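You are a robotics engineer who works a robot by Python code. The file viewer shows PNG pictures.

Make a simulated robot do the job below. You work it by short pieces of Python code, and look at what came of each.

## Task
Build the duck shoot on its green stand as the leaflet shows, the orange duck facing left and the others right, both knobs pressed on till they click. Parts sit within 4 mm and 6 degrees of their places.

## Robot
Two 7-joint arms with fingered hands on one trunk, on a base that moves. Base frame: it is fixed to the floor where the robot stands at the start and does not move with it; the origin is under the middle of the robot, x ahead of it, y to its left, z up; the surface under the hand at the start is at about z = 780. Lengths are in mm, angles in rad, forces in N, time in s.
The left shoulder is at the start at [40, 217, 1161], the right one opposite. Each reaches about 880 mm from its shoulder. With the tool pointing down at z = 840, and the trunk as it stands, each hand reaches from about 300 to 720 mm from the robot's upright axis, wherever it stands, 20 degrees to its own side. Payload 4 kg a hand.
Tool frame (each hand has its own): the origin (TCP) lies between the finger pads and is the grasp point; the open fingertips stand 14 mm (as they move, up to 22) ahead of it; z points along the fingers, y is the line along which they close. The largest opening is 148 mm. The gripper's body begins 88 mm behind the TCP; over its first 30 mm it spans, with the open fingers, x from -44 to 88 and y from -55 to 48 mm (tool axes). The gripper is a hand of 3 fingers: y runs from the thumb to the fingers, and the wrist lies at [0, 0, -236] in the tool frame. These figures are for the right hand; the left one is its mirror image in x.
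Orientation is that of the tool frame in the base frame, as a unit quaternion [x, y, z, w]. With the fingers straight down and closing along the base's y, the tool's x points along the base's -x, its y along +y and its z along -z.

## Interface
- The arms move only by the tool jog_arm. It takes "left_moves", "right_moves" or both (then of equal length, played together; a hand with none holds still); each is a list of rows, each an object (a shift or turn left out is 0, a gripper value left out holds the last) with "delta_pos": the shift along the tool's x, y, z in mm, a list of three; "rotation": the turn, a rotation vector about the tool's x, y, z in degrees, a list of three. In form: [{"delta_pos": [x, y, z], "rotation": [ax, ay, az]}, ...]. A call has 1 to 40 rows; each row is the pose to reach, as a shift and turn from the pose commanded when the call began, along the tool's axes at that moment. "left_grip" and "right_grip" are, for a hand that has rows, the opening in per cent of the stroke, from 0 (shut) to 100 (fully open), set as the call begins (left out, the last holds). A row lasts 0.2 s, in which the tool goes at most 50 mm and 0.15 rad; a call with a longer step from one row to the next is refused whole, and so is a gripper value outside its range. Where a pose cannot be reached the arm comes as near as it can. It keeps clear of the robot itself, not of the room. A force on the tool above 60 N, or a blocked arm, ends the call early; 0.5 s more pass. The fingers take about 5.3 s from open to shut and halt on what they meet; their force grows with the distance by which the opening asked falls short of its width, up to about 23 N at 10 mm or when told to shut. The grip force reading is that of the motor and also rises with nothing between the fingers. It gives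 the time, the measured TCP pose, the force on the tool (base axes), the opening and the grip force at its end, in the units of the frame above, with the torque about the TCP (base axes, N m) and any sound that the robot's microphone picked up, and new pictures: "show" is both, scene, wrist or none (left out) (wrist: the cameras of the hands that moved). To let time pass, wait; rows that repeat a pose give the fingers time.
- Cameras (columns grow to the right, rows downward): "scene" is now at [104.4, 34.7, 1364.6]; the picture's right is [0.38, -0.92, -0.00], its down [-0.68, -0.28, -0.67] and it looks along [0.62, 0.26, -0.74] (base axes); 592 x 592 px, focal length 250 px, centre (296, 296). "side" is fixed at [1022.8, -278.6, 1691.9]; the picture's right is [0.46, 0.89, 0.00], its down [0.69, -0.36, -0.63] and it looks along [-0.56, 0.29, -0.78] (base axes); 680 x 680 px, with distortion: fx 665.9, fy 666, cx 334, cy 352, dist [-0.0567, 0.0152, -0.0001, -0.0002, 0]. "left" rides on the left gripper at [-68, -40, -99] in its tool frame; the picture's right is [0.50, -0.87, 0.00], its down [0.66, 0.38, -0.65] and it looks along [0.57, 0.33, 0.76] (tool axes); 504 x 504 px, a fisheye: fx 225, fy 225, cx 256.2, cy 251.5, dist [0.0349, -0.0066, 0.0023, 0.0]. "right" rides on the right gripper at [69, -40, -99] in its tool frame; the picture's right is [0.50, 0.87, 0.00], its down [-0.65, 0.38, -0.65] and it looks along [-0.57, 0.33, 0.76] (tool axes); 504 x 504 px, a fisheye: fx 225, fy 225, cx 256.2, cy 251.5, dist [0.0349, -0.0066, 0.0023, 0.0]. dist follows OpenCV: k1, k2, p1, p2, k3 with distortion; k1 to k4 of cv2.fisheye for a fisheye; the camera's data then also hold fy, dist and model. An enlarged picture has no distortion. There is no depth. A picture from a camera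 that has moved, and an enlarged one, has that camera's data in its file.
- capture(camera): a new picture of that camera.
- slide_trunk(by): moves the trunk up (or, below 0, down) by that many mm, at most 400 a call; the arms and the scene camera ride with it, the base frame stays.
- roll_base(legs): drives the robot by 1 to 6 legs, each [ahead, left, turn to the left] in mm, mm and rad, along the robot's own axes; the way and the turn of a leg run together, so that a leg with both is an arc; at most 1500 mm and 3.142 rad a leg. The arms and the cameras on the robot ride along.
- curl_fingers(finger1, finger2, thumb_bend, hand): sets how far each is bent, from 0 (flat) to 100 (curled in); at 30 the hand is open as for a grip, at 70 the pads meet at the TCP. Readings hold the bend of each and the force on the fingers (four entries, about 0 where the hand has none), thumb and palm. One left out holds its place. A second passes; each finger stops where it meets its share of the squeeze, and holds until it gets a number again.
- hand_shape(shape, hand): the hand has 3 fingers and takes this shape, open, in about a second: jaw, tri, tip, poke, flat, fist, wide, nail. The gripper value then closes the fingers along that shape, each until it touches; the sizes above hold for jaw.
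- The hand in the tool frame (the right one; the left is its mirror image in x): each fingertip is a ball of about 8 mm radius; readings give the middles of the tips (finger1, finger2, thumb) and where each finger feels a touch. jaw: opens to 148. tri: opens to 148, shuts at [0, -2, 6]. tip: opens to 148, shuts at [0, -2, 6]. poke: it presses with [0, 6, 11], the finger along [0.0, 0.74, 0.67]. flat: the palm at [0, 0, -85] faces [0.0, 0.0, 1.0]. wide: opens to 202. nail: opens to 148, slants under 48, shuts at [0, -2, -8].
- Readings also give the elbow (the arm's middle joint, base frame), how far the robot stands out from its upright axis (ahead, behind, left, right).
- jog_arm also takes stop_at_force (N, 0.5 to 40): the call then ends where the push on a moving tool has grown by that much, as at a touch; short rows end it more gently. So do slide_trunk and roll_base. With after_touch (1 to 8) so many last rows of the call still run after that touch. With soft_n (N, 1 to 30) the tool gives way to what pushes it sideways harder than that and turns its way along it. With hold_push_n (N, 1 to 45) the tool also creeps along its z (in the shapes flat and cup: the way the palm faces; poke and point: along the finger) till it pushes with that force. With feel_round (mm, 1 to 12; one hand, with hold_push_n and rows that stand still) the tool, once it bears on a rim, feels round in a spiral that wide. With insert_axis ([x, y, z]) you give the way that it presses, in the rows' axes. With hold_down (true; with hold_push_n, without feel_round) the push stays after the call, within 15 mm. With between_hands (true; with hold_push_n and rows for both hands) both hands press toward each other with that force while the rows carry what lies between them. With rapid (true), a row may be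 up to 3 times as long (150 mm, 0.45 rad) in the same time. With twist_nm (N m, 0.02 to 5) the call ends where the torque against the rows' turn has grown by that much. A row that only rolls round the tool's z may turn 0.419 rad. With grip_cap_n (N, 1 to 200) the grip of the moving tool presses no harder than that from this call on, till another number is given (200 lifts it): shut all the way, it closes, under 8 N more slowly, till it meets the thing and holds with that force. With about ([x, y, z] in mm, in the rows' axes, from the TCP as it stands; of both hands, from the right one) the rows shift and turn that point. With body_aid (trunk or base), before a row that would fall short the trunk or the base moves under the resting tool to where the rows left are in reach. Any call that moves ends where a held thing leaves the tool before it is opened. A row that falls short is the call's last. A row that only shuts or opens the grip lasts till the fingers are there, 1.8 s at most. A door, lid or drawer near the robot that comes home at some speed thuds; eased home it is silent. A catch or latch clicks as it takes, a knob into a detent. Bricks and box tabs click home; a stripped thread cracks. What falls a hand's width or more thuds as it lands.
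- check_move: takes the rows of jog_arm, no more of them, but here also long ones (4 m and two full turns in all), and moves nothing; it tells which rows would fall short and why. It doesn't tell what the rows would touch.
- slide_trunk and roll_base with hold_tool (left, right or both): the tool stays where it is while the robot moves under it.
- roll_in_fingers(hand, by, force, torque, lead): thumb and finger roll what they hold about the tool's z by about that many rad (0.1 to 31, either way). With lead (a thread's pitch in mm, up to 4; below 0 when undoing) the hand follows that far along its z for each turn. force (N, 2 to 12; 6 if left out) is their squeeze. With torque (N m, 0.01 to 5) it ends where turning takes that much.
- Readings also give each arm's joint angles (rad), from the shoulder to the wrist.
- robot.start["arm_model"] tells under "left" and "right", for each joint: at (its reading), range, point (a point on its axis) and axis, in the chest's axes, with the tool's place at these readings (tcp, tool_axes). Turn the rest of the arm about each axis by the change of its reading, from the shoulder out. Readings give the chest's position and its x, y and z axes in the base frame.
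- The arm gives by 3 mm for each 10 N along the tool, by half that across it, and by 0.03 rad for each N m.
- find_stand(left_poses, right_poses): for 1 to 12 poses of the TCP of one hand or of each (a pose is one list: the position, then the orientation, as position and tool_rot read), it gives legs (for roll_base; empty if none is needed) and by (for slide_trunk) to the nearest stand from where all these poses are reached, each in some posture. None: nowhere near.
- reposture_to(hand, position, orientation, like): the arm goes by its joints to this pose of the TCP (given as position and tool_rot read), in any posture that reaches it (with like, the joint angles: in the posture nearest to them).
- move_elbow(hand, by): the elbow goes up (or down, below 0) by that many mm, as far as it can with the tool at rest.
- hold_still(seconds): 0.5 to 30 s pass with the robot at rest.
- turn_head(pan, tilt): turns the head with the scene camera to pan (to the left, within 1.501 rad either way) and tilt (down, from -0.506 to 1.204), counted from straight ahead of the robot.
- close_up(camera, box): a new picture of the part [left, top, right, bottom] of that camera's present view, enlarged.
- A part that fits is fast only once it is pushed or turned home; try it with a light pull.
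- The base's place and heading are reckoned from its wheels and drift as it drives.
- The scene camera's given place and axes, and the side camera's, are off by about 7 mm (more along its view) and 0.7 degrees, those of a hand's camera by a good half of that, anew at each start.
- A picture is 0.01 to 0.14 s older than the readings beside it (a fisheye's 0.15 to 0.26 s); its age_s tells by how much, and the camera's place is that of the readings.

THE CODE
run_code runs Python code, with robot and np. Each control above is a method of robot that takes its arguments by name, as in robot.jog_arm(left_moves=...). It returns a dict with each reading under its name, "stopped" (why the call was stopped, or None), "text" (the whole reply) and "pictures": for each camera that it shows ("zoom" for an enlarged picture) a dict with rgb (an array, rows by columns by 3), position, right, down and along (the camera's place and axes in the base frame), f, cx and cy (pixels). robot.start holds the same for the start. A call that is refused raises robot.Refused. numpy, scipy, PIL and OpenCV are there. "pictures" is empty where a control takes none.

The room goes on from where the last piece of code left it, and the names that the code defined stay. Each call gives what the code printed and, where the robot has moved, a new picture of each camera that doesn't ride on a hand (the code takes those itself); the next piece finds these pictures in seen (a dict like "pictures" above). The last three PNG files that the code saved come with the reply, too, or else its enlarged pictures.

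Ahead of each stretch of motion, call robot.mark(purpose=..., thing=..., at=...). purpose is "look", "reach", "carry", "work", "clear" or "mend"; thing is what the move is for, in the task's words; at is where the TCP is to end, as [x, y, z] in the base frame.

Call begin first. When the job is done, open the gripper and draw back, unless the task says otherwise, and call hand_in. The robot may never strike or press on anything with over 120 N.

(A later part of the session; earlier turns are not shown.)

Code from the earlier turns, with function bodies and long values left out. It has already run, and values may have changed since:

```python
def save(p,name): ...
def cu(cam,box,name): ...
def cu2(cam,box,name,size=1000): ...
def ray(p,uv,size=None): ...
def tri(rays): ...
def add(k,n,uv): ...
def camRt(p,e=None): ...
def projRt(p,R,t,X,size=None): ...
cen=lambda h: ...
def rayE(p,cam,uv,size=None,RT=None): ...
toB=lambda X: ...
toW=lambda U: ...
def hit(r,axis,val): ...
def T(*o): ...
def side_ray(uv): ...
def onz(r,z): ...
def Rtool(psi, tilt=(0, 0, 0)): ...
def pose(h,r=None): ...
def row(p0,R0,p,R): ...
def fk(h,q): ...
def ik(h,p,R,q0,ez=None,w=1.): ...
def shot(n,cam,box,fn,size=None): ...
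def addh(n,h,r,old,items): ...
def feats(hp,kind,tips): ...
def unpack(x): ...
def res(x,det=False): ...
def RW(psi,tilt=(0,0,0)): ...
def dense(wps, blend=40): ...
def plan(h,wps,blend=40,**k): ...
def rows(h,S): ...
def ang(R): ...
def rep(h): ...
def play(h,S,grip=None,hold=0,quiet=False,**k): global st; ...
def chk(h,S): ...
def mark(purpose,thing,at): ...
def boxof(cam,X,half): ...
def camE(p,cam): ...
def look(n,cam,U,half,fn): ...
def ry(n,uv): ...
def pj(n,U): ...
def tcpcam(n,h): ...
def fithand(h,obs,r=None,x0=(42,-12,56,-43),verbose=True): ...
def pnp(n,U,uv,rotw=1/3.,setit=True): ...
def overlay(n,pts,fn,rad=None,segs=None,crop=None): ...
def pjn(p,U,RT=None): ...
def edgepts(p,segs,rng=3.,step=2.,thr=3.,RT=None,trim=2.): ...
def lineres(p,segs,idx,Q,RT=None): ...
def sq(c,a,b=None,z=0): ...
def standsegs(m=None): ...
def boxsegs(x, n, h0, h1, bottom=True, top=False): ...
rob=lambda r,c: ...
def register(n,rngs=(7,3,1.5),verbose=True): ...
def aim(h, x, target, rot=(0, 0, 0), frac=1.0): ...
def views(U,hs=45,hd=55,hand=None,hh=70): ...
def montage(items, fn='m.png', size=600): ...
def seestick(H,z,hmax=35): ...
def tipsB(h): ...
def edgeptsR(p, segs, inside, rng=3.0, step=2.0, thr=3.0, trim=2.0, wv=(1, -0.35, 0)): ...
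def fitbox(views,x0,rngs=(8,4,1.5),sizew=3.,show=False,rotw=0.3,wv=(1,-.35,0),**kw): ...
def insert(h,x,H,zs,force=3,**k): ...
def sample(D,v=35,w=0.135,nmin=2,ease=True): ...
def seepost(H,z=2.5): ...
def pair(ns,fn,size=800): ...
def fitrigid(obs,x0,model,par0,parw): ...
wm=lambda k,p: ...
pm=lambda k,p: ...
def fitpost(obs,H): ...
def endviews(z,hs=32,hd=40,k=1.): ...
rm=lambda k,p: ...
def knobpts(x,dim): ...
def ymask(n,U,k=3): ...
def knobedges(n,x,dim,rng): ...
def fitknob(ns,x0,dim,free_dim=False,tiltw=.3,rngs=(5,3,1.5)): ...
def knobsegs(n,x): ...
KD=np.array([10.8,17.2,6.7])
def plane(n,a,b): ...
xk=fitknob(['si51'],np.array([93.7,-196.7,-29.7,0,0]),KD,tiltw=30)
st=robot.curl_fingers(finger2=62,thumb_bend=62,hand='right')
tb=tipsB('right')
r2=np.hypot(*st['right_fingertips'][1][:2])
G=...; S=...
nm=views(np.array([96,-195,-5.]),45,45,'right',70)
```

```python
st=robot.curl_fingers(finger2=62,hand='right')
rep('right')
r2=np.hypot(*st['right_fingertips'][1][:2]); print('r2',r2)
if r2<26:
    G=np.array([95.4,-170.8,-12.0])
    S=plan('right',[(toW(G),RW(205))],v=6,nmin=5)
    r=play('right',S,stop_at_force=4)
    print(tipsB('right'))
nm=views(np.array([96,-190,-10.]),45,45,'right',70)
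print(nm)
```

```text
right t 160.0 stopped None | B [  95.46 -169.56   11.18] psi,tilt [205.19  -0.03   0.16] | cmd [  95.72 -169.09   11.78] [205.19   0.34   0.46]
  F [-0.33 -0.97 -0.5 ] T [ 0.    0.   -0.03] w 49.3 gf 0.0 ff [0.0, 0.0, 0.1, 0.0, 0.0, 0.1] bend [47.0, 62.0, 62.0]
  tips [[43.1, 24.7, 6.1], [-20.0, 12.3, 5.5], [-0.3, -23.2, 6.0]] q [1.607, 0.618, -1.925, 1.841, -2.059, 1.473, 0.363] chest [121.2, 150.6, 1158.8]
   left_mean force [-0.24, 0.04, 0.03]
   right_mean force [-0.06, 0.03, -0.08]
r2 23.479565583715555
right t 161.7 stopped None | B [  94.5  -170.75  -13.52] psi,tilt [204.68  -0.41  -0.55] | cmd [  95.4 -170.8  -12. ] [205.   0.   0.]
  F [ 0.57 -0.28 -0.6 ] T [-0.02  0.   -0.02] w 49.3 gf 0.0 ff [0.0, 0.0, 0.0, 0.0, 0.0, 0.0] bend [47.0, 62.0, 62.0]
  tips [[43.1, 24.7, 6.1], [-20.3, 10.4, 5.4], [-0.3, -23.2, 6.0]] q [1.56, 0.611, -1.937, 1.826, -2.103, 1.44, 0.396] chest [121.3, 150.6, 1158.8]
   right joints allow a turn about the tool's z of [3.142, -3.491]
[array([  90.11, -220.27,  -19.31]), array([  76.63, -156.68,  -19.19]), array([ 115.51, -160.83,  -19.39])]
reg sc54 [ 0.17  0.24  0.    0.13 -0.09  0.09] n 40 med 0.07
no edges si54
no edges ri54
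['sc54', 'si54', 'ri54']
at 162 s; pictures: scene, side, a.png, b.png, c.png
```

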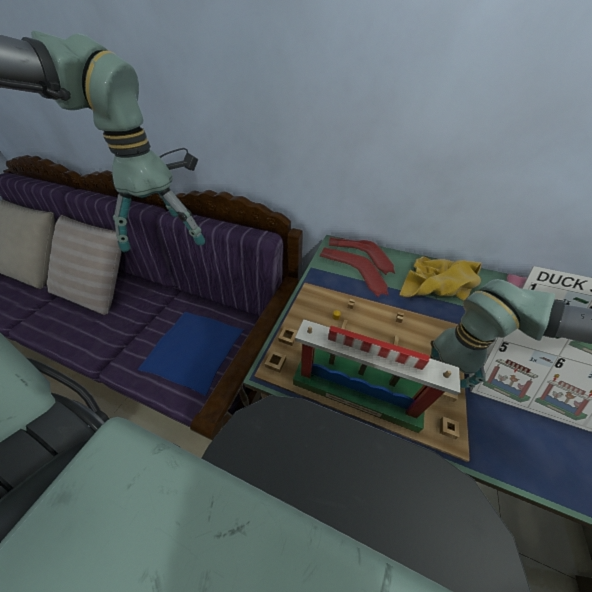

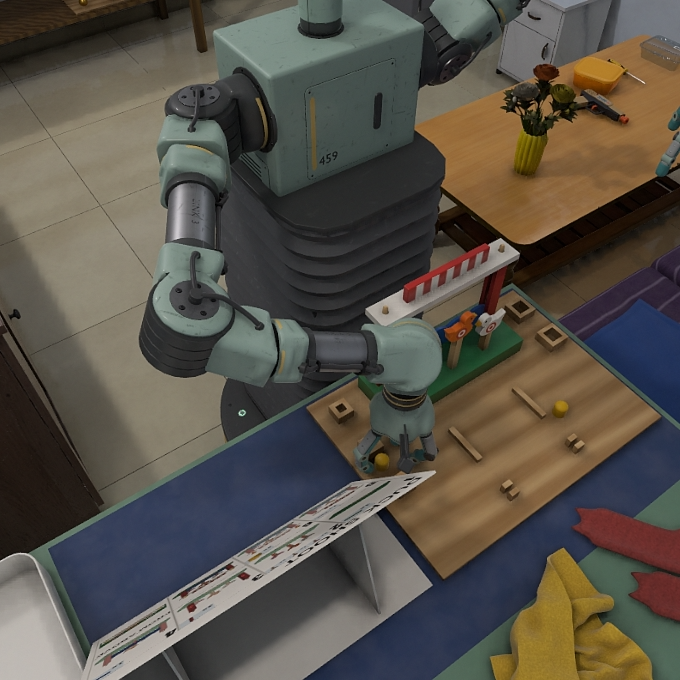

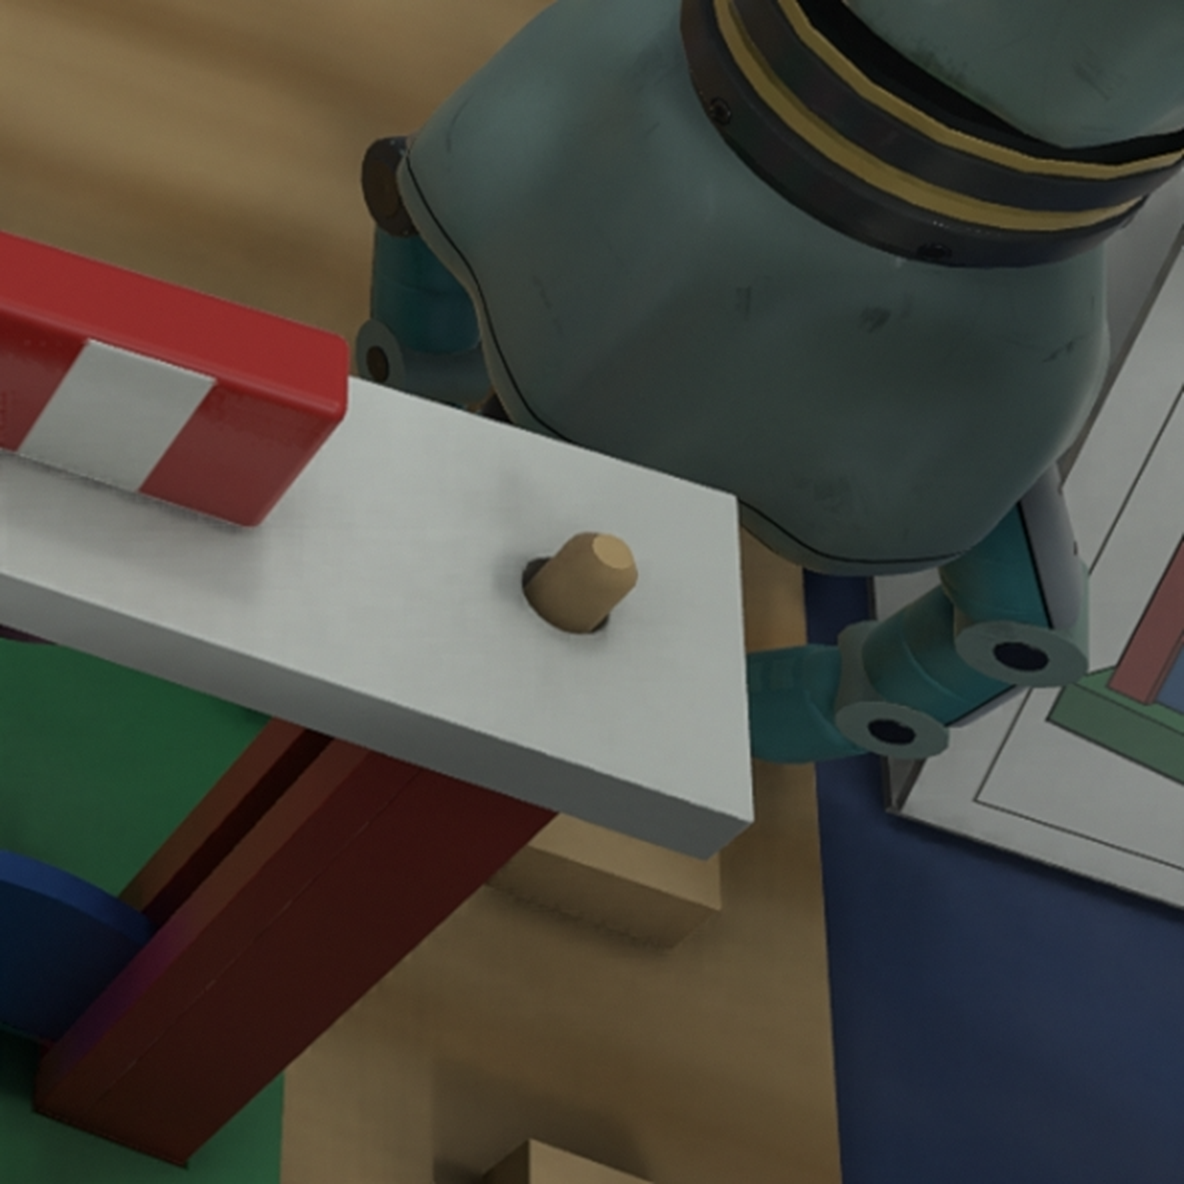

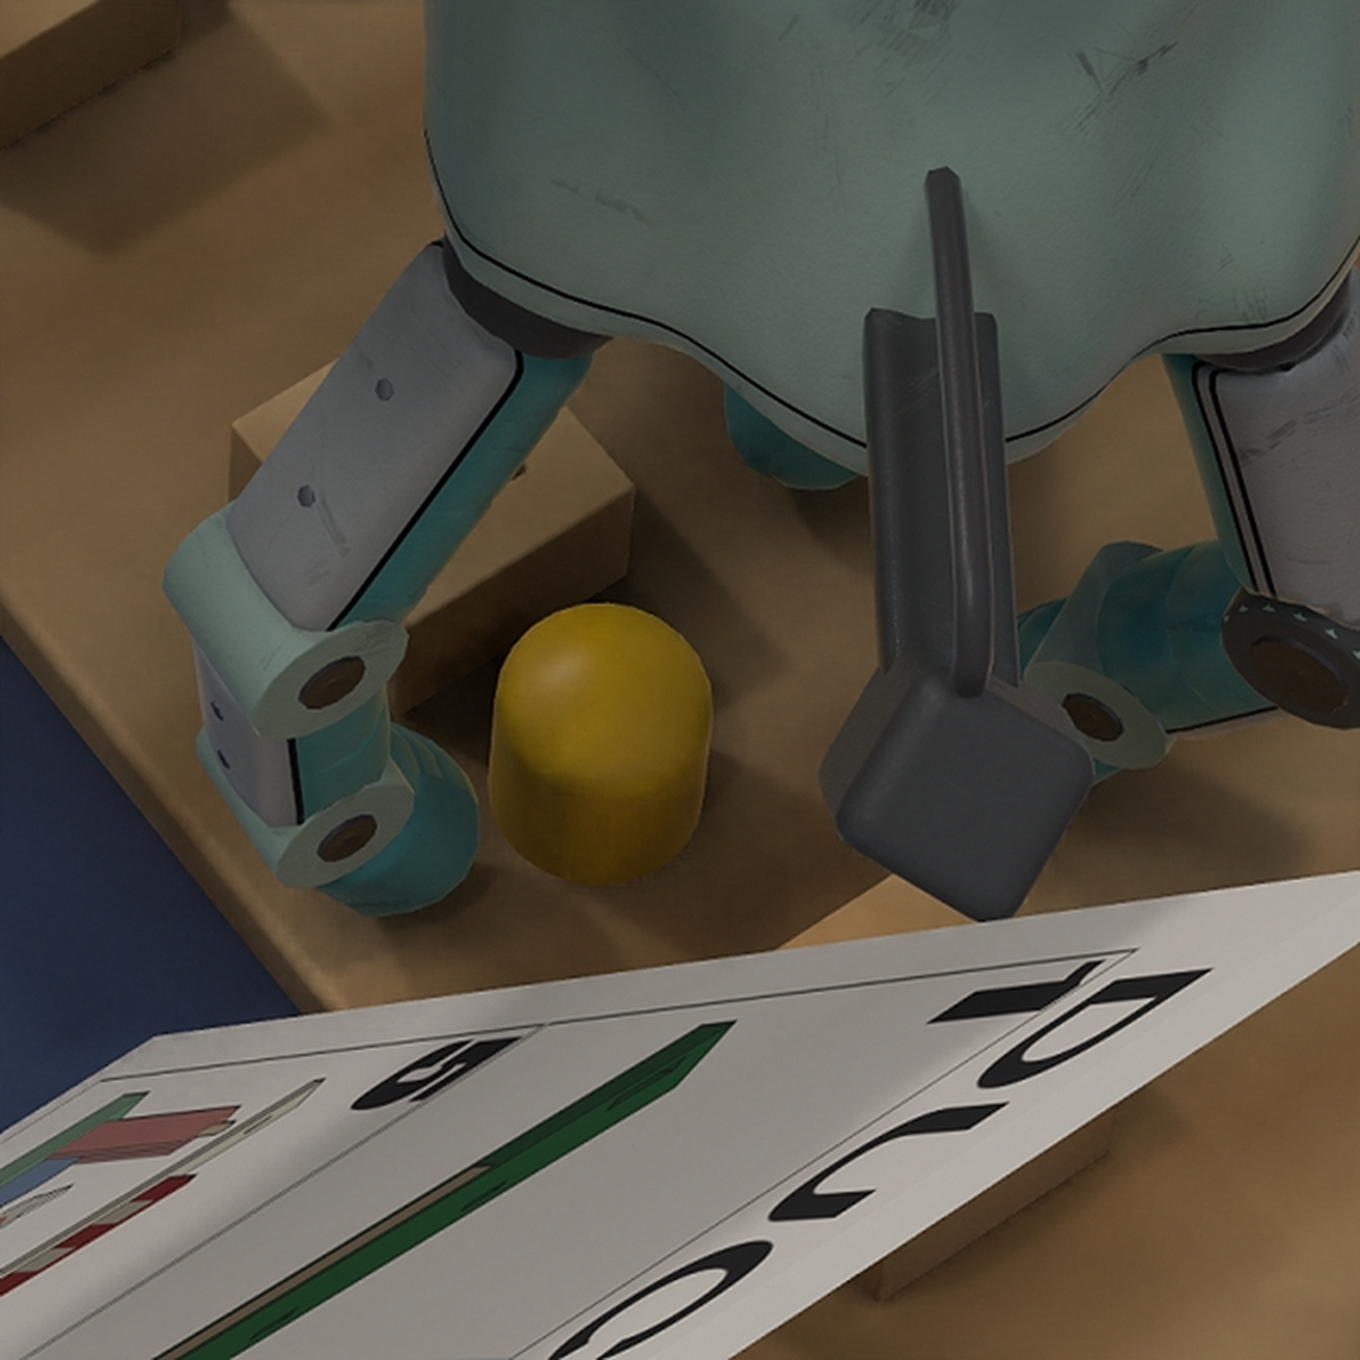

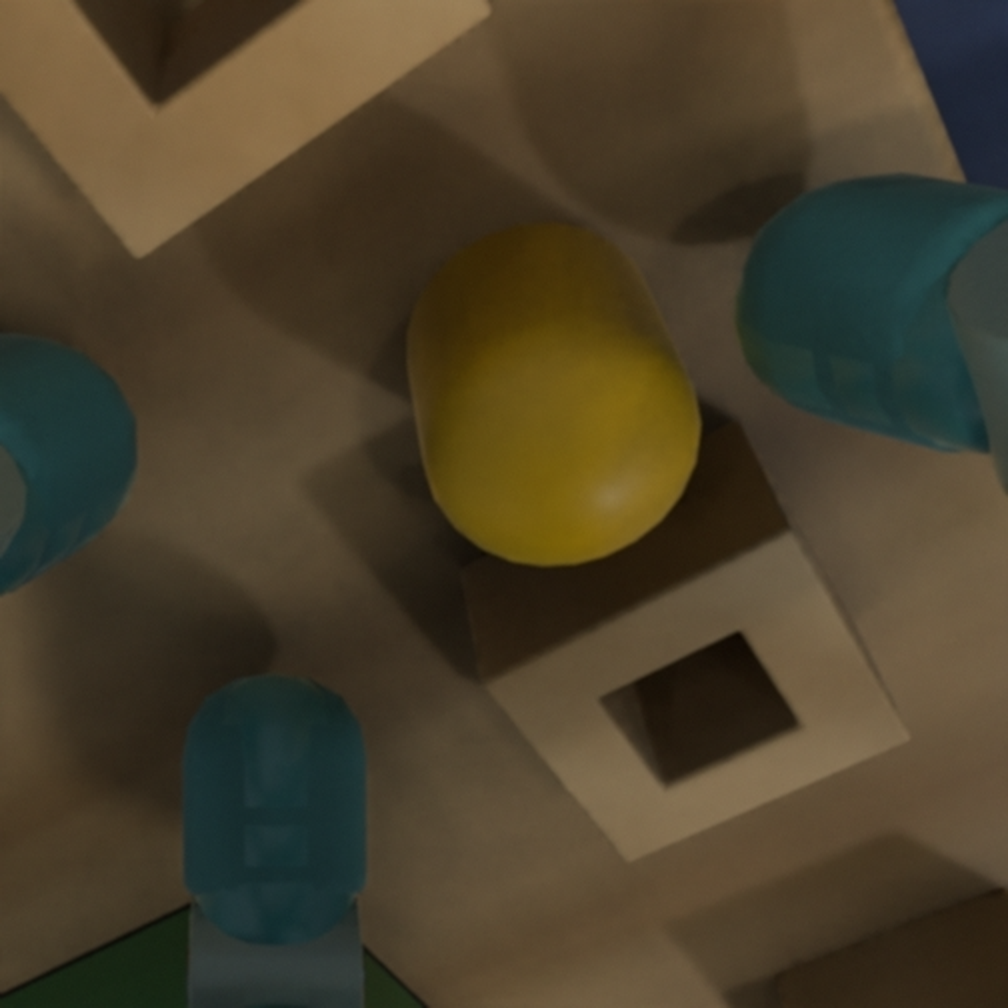

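```python
x=fithand('right',[('sc54','m',0,(1021,657)),('sc54','d',0,(891,731)),('si54','m',0,(333,684)),('si54','d',0,(347,839))],x0=(61,-14,66,-47))
tcp=toB(pose('right')[0])+x[:3]
xk=fitknob(['si54'],np.array([93.1,-197.4,-29.7,0,0]),KD,tiltw=30)
a=np.radians(264.7); er=np.array([np.cos(a),np.sin(a)]); et=np.array([-er[1],er[0]])
print('rad,lat',(xk[:2]-tcp[:2])@er,(xk[:2]-tcp[:2])@et)
# hand camera: tips and knob
zt=toB(pose('right')[0])[2]-6
for nme,p in [('f1',(828,312)),('f2',(275,768)),('th',(40,437))]:
    print(nme,hit(ry('ri54',p),2,zt))
xk2=fitknob(['ri54'],np.array([94.5,-197.4,-29.7,0,0]),KD,tiltw=30)
for p in [(138,259),(492,12),(489,684),(786,531),(629,862),(910,737)]: print(hit(ry('ri54',p),2,-12.4))
```

```text
offset [0.48 7.99 0.06] true TCP [  94.98 -162.76  -13.46] par [ 60.12 -13.8   67.03 -47.14] res [-0.9 -0.1  1.2  0.4 -1.  -0.6  1.4  0.6]
knob [  92.88 -197.35  -29.6    -0.      0.     10.8    17.2     6.7 ] [89] 0.21 sd [0.4  0.36 0.95 0.02 0.02]
rad,lat 34.64157949651083 1.1080663165588664
f1 [  91.02 -219.71  -19.52]
f2 [  75.73 -157.01  -19.52]
th [ 117.65 -163.04  -19.52]
knob [  94.3  -197.83  -34.08   -0.     -0.     10.8    17.2     6.7 ] [77] 0.29 sd [0.07 0.02 0.11 0.02 0.02]
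[ 127.38 -181.58  -12.4 ]
[ 127.4 -209.8  -12.4]
[  78.96 -182.    -12.4 ]
[  79.32 -209.45  -12.4 ]
[  50.98 -181.69  -12.4 ]
[  51.39 -209.78  -12.4 ]
at 162 s; pictures: none, as the robot has not moved
```

```python
HC=np.array([[124.8,-179.3,-12.4],[124.7,-208.8,-12.4],[74.5,-179.5,-12.4],[74.35,-208.8,-12.4],[44.9,-179.6,-12.4],[45,-209,-12.4]])
print(pnp('ri54',HC,np.array([(138,259),(492,12),(489,684),(786,531),(629,862),(910,737)],float),rotw=1.0))
for nme,p in [('f1',(828,312)),('f2',(275,768)),('th',(40,437))]:
    print(nme,hit(ry('ri54',p),2,-19.5))
xk2=fitknob(['ri54'],np.array([93,-197.4,-29.7,0,0]),KD,tiltw=30)
xk2=fitknob(['ri54','si54'],np.array([93,-197.4,-29.7,0,0]),KD,tiltw=30)
for p in [(138,259),(492,12),(489,684),(786,531),(629,862),(910,737)]: print(hit(ry('ri54',p),2,-12.4))
overlay('ri54',[],'m.png',segs=knobsegs('ri54',xk2))
```

```text
pnp ri54 [-1.14  0.79  4.57 -0.55 -0.2   0.8 ] rms 2.07
[-1.14  0.79  4.57 -0.55 -0.2   0.8 ]
f1 [  86.94 -219.29  -19.5 ]
f2 [  70.95 -153.85  -19.5 ]
th [ 114.7 -160.1  -19.5]
knob [  93.18 -197.16  -29.52   -0.     -0.     10.8    17.2     6.7 ] [77] 0.31 sd [0.07 0.02 0.11 0.02 0.02]
knob [  92.66 -197.08  -30.22   -0.01   -0.01   10.8    17.2     6.7 ] [78, 89] 0.39 sd [0.04 0.02 0.07 0.02 0.02]
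[ 124.76 -179.33  -12.4 ]
[ 124.81 -208.89  -12.4 ]
[  74.06 -179.81  -12.4 ]
[  74.45 -208.56  -12.4 ]
[  44.76 -179.51  -12.4 ]
[  45.2  -208.93  -12.4 ]
at 162 s; pictures: m.png
```

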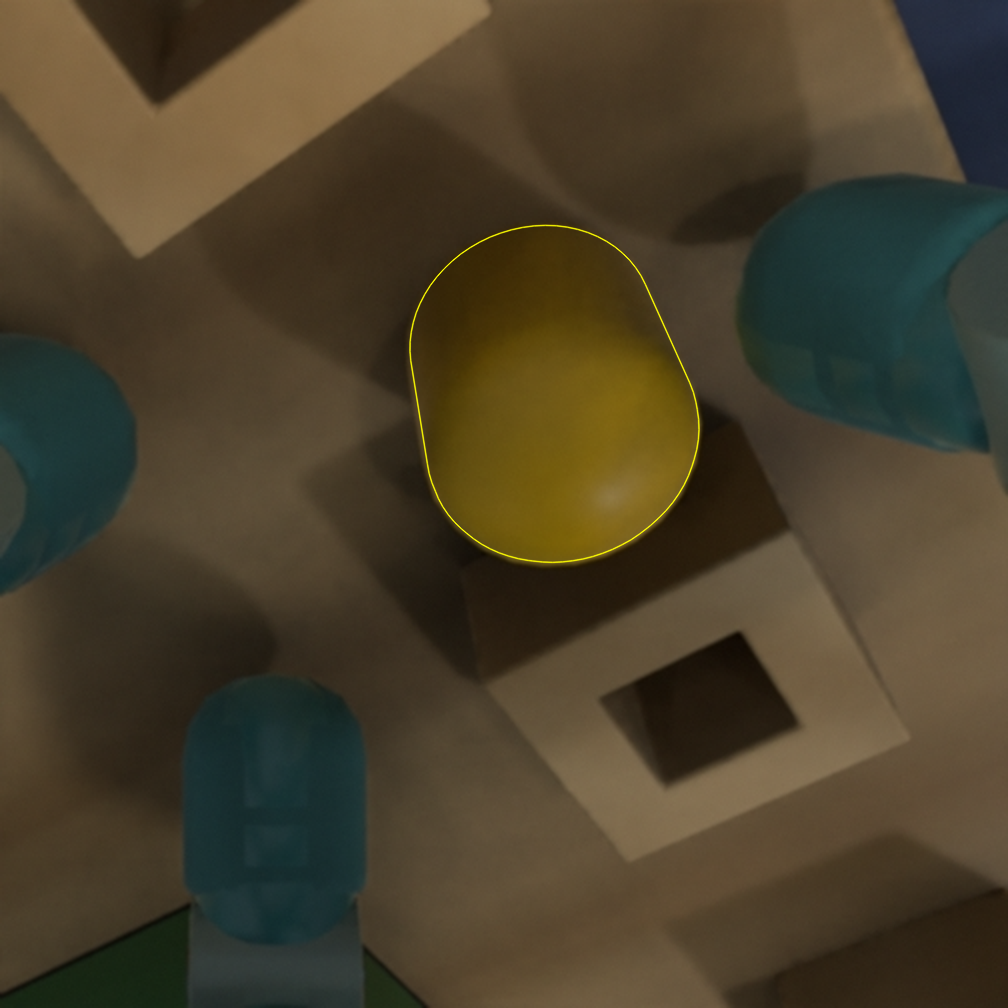

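```python
st=robot.curl_fingers(finger1=53,hand='right')
rep('right'); print(tipsB('right'))
nm=views(np.array([96,-185,-10.]),45,45,'right',70)
print(nm)
```

```text
right t 162.5 stopped None | B [  94.51 -170.65  -13.52] psi,tilt [204.68  -0.34  -0.46] | cmd [  95.4 -170.8  -12. ] [205.   0.   0.]
  F [-0.47 -1.25  0.4 ] T [-0.   -0.01  0.02] w 40.4 gf 0.1 ff [0.1, 0.0, 0.0, 0.0, 0.0, 0.0] bend [53.0, 62.0, 62.0]
  tips [[34.7, 19.9, 6.7], [-20.3, 10.4, 5.4], [-0.3, -23.2, 6.0]] q [1.56, 0.611, -1.937, 1.826, -2.103, 1.44, 0.396] chest [121.2, 150.6, 1158.8]
   left_mean force [0.12, -0.07, -0.16]
   right_mean force [0.18, -0.05, -0.06]
[array([  90.97, -210.53,  -20.01]), array([  76.63, -156.58,  -19.15]), array([ 115.51, -160.72,  -19.41])]
reg sc55 [ 0.16 -0.2   0.13 -0.14 -0.12  0.01] n 32 med 0.1
no edges si55
no edges ri55
['sc55', 'si55', 'ri55']
at 163 s; pictures: scene, side, a.png, b.png, c.png
```

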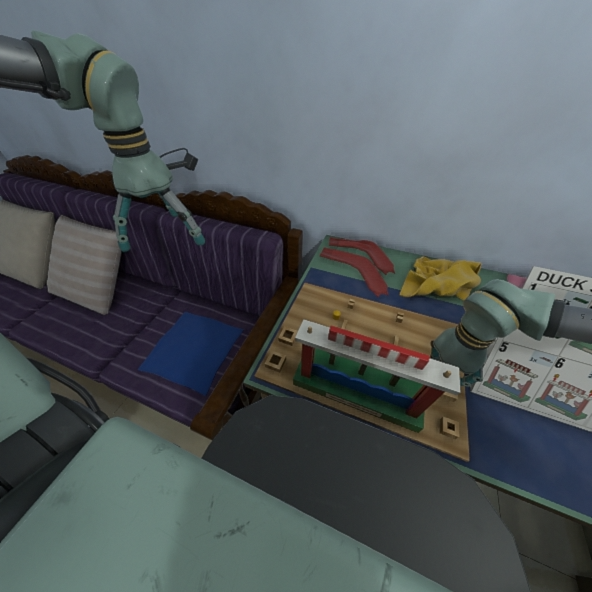

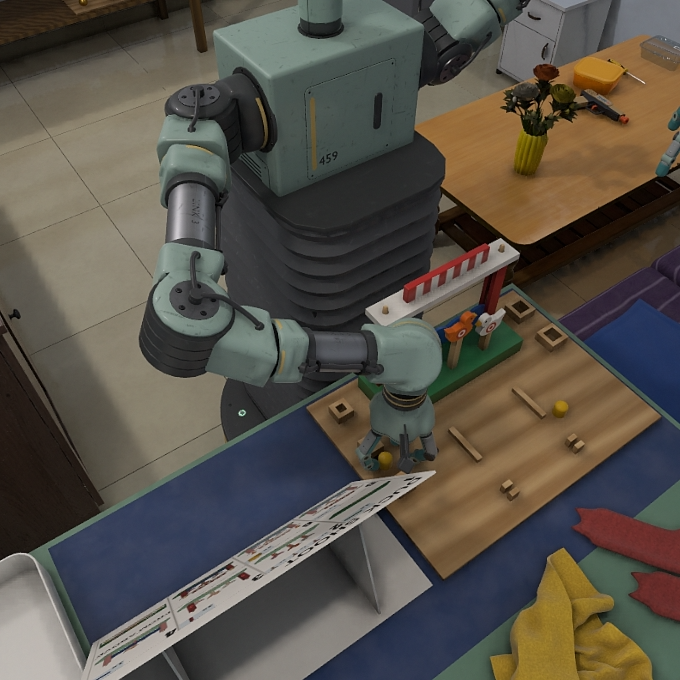

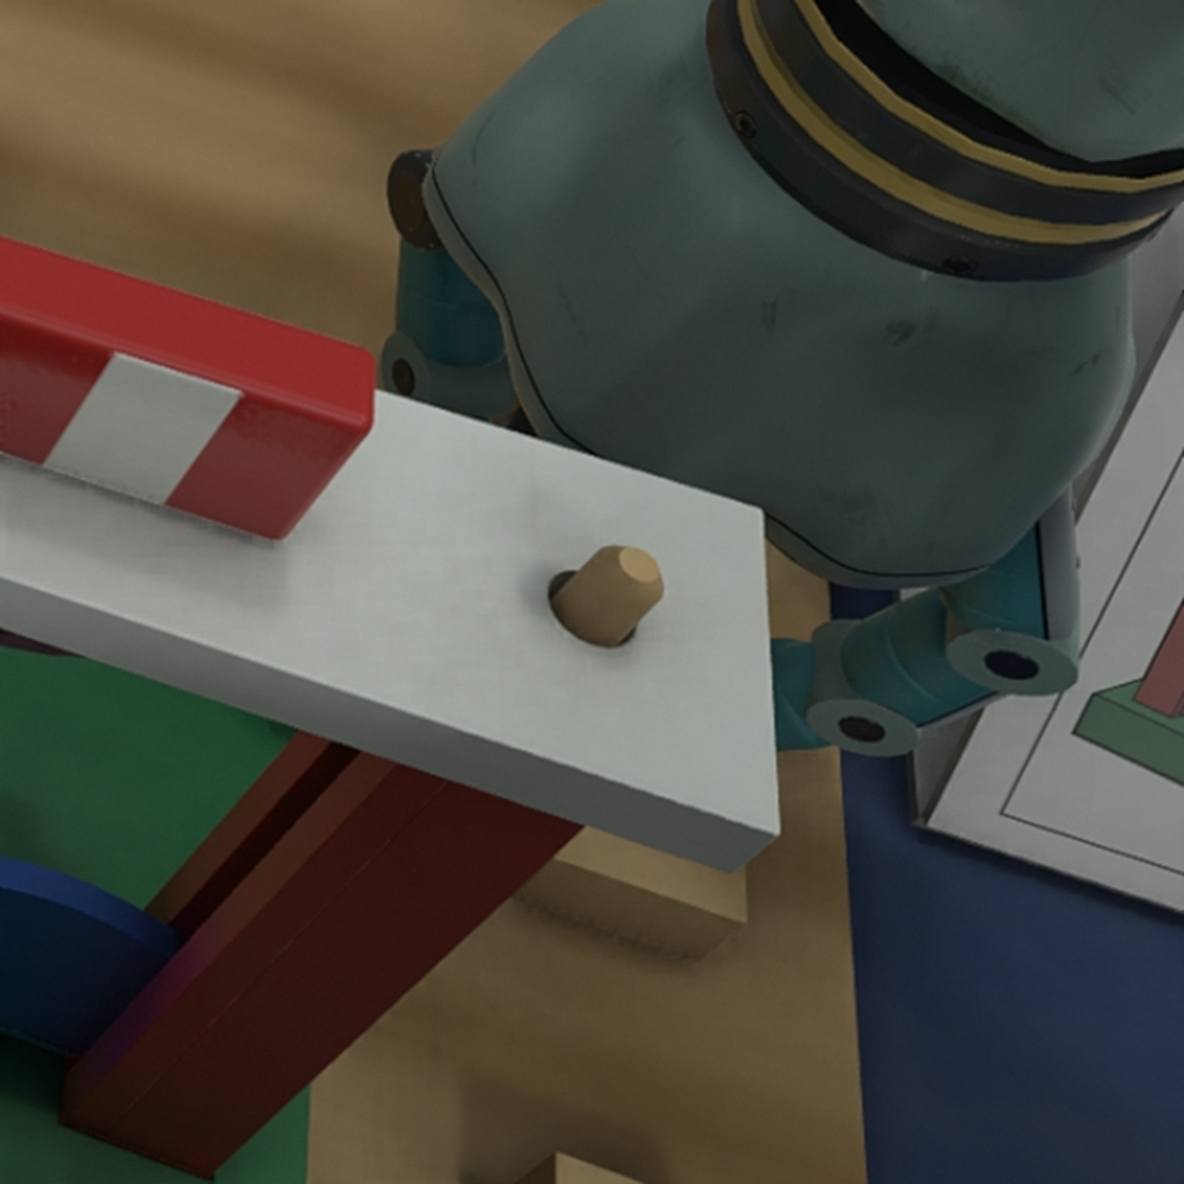

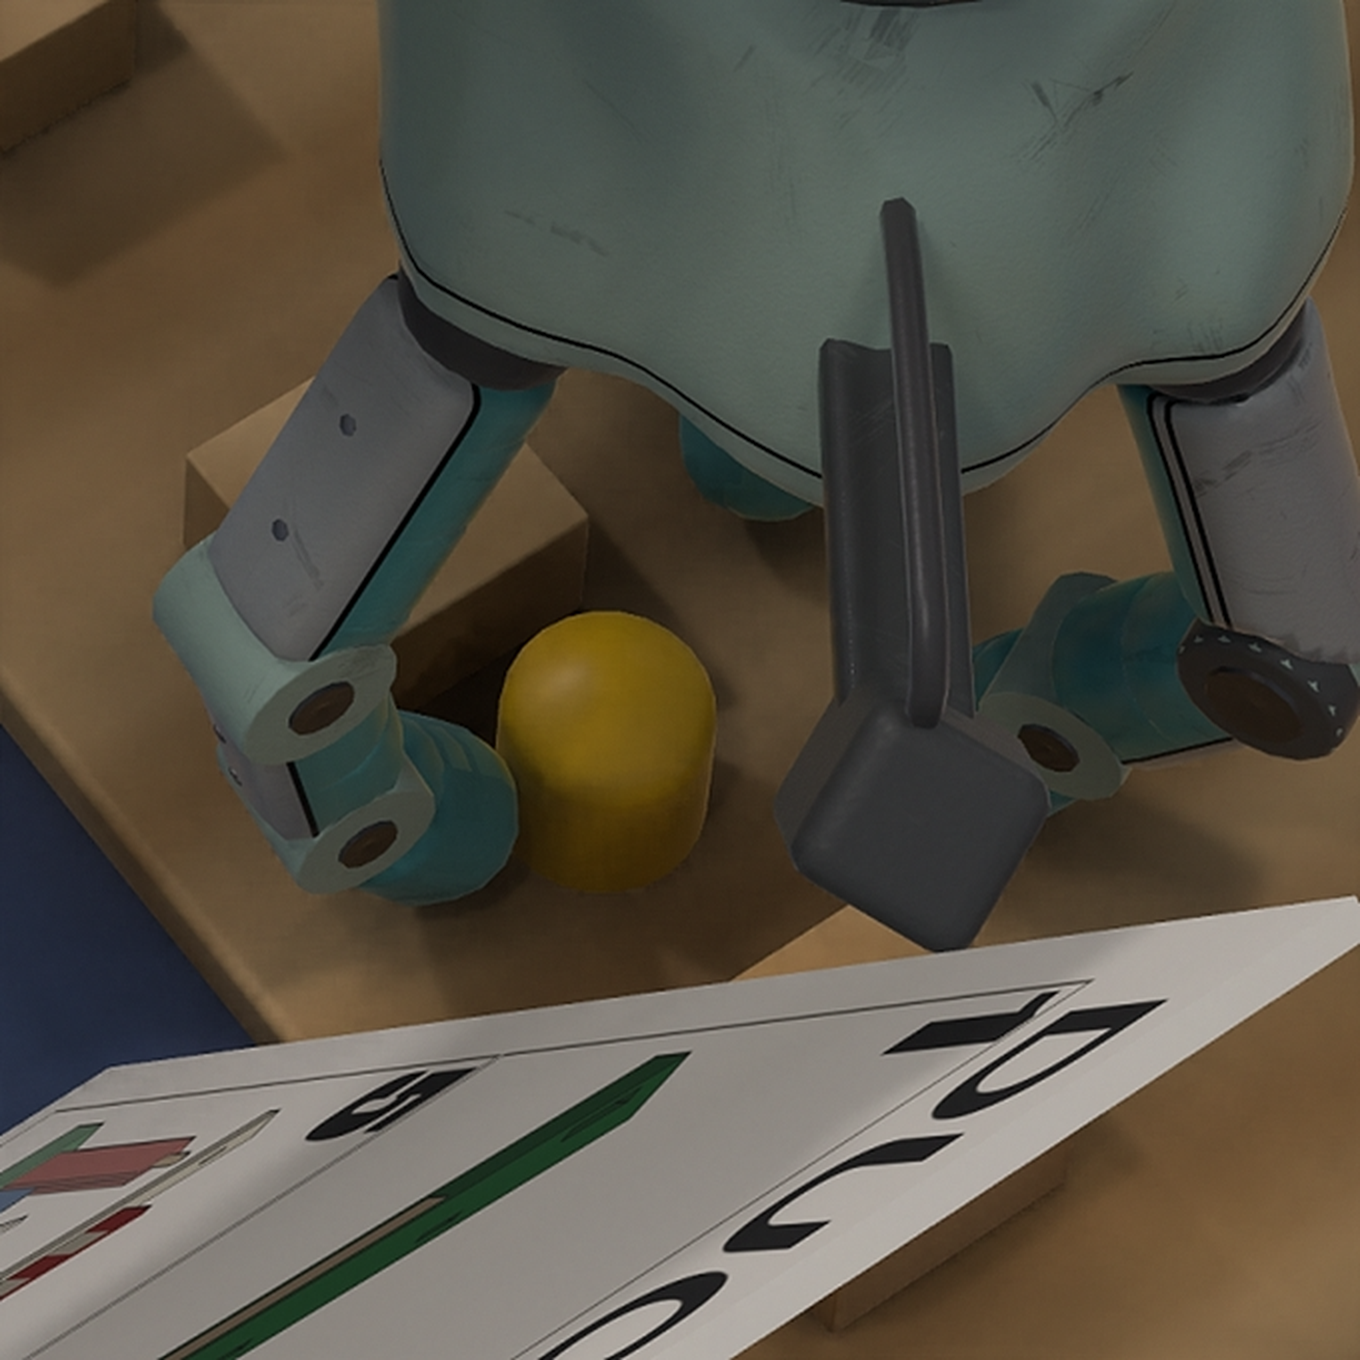

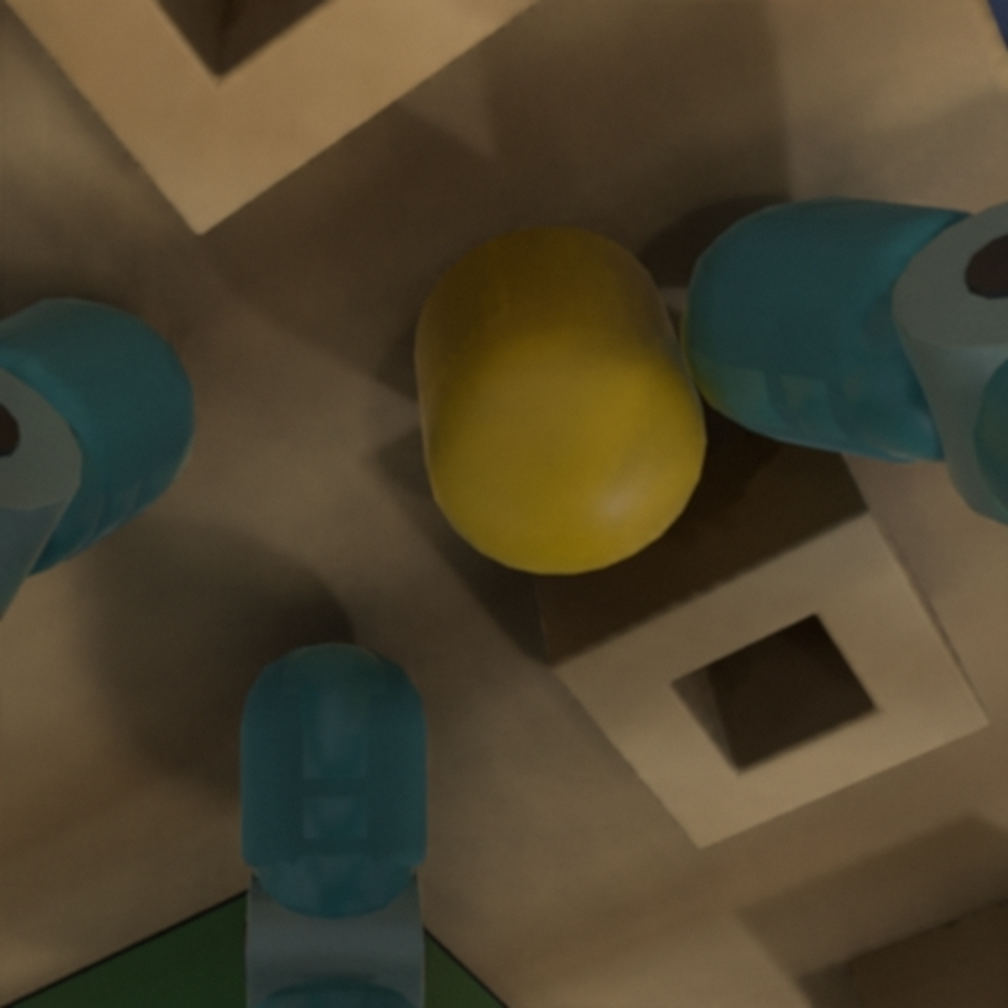

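```python
k0=hit(ry('si54',(603,706)),2,-12.5); k1=hit(ry('si55',(607,713)),2,-12.5)
print(k0,k1)
xk=fitknob(['si55'],np.array([k1[0],k1[1],-29.7,0,0]),KD,tiltw=30)
tcp=np.array([94.3,-169.8])
lat=(xk[:2]-tcp)@et; print('rad',(xk[:2]-tcp)@er,'lat',lat)
if abs(lat)<2.5:
    st=robot.curl_fingers(finger1=59,hand='right')
    rep('right'); print(tipsB('right'))
    nm=views(np.array([96,-178,-10.]),45,45,'right',70)
    print(nm)
```

```text
[  92.93 -197.41  -12.5 ] [  93.55 -191.67  -12.5 ]
knob [  93.89 -191.96  -28.86   -0.     -0.     10.8    17.2     6.7 ] [76] 0.24 sd [0.44 0.41 1.05 0.02 0.02]
rad 22.10532506577503 lat 1.6422635543701396
right t 163.4 stopped None | B [  94.51 -170.65  -13.42] psi,tilt [204.68  -0.41  -0.55] | cmd [  95.4 -170.8  -12. ] [205.   0.   0.]
  F [-0.56  0.37  0.3 ] T [ 0.03  0.01 -0.03] w 29.9 gf 0.0 ff [0.0, 0.1, 0.1, 0.0, 0.0, 0.0] bend [59.0, 62.0, 62.0]
  tips [[25.3, 13.9, 6.0], [-20.3, 10.4, 5.4], [-0.3, -23.2, 6.0]] q [1.56, 0.611, -1.937, 1.826, -2.103, 1.44, 0.396] chest [121.2, 150.6, 1158.8]
   left_mean force [0.15, 0.18, -0.11]
   right_mean force [0.14, -0.23, -0.14]
[array([  92.5 , -199.48,  -19.24]), array([  76.64, -156.59,  -19.09]), array([ 115.52, -160.73,  -19.29])]
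reg sc56 [ 0.18 -0.    0.08 -0.02 -0.12  0.04] n 24 med 0.03
no edges si56
no edges ri56
['sc56', 'si56', 'ri56']
at 163 s; pictures: scene, side, a.png, b.png, c.png
```

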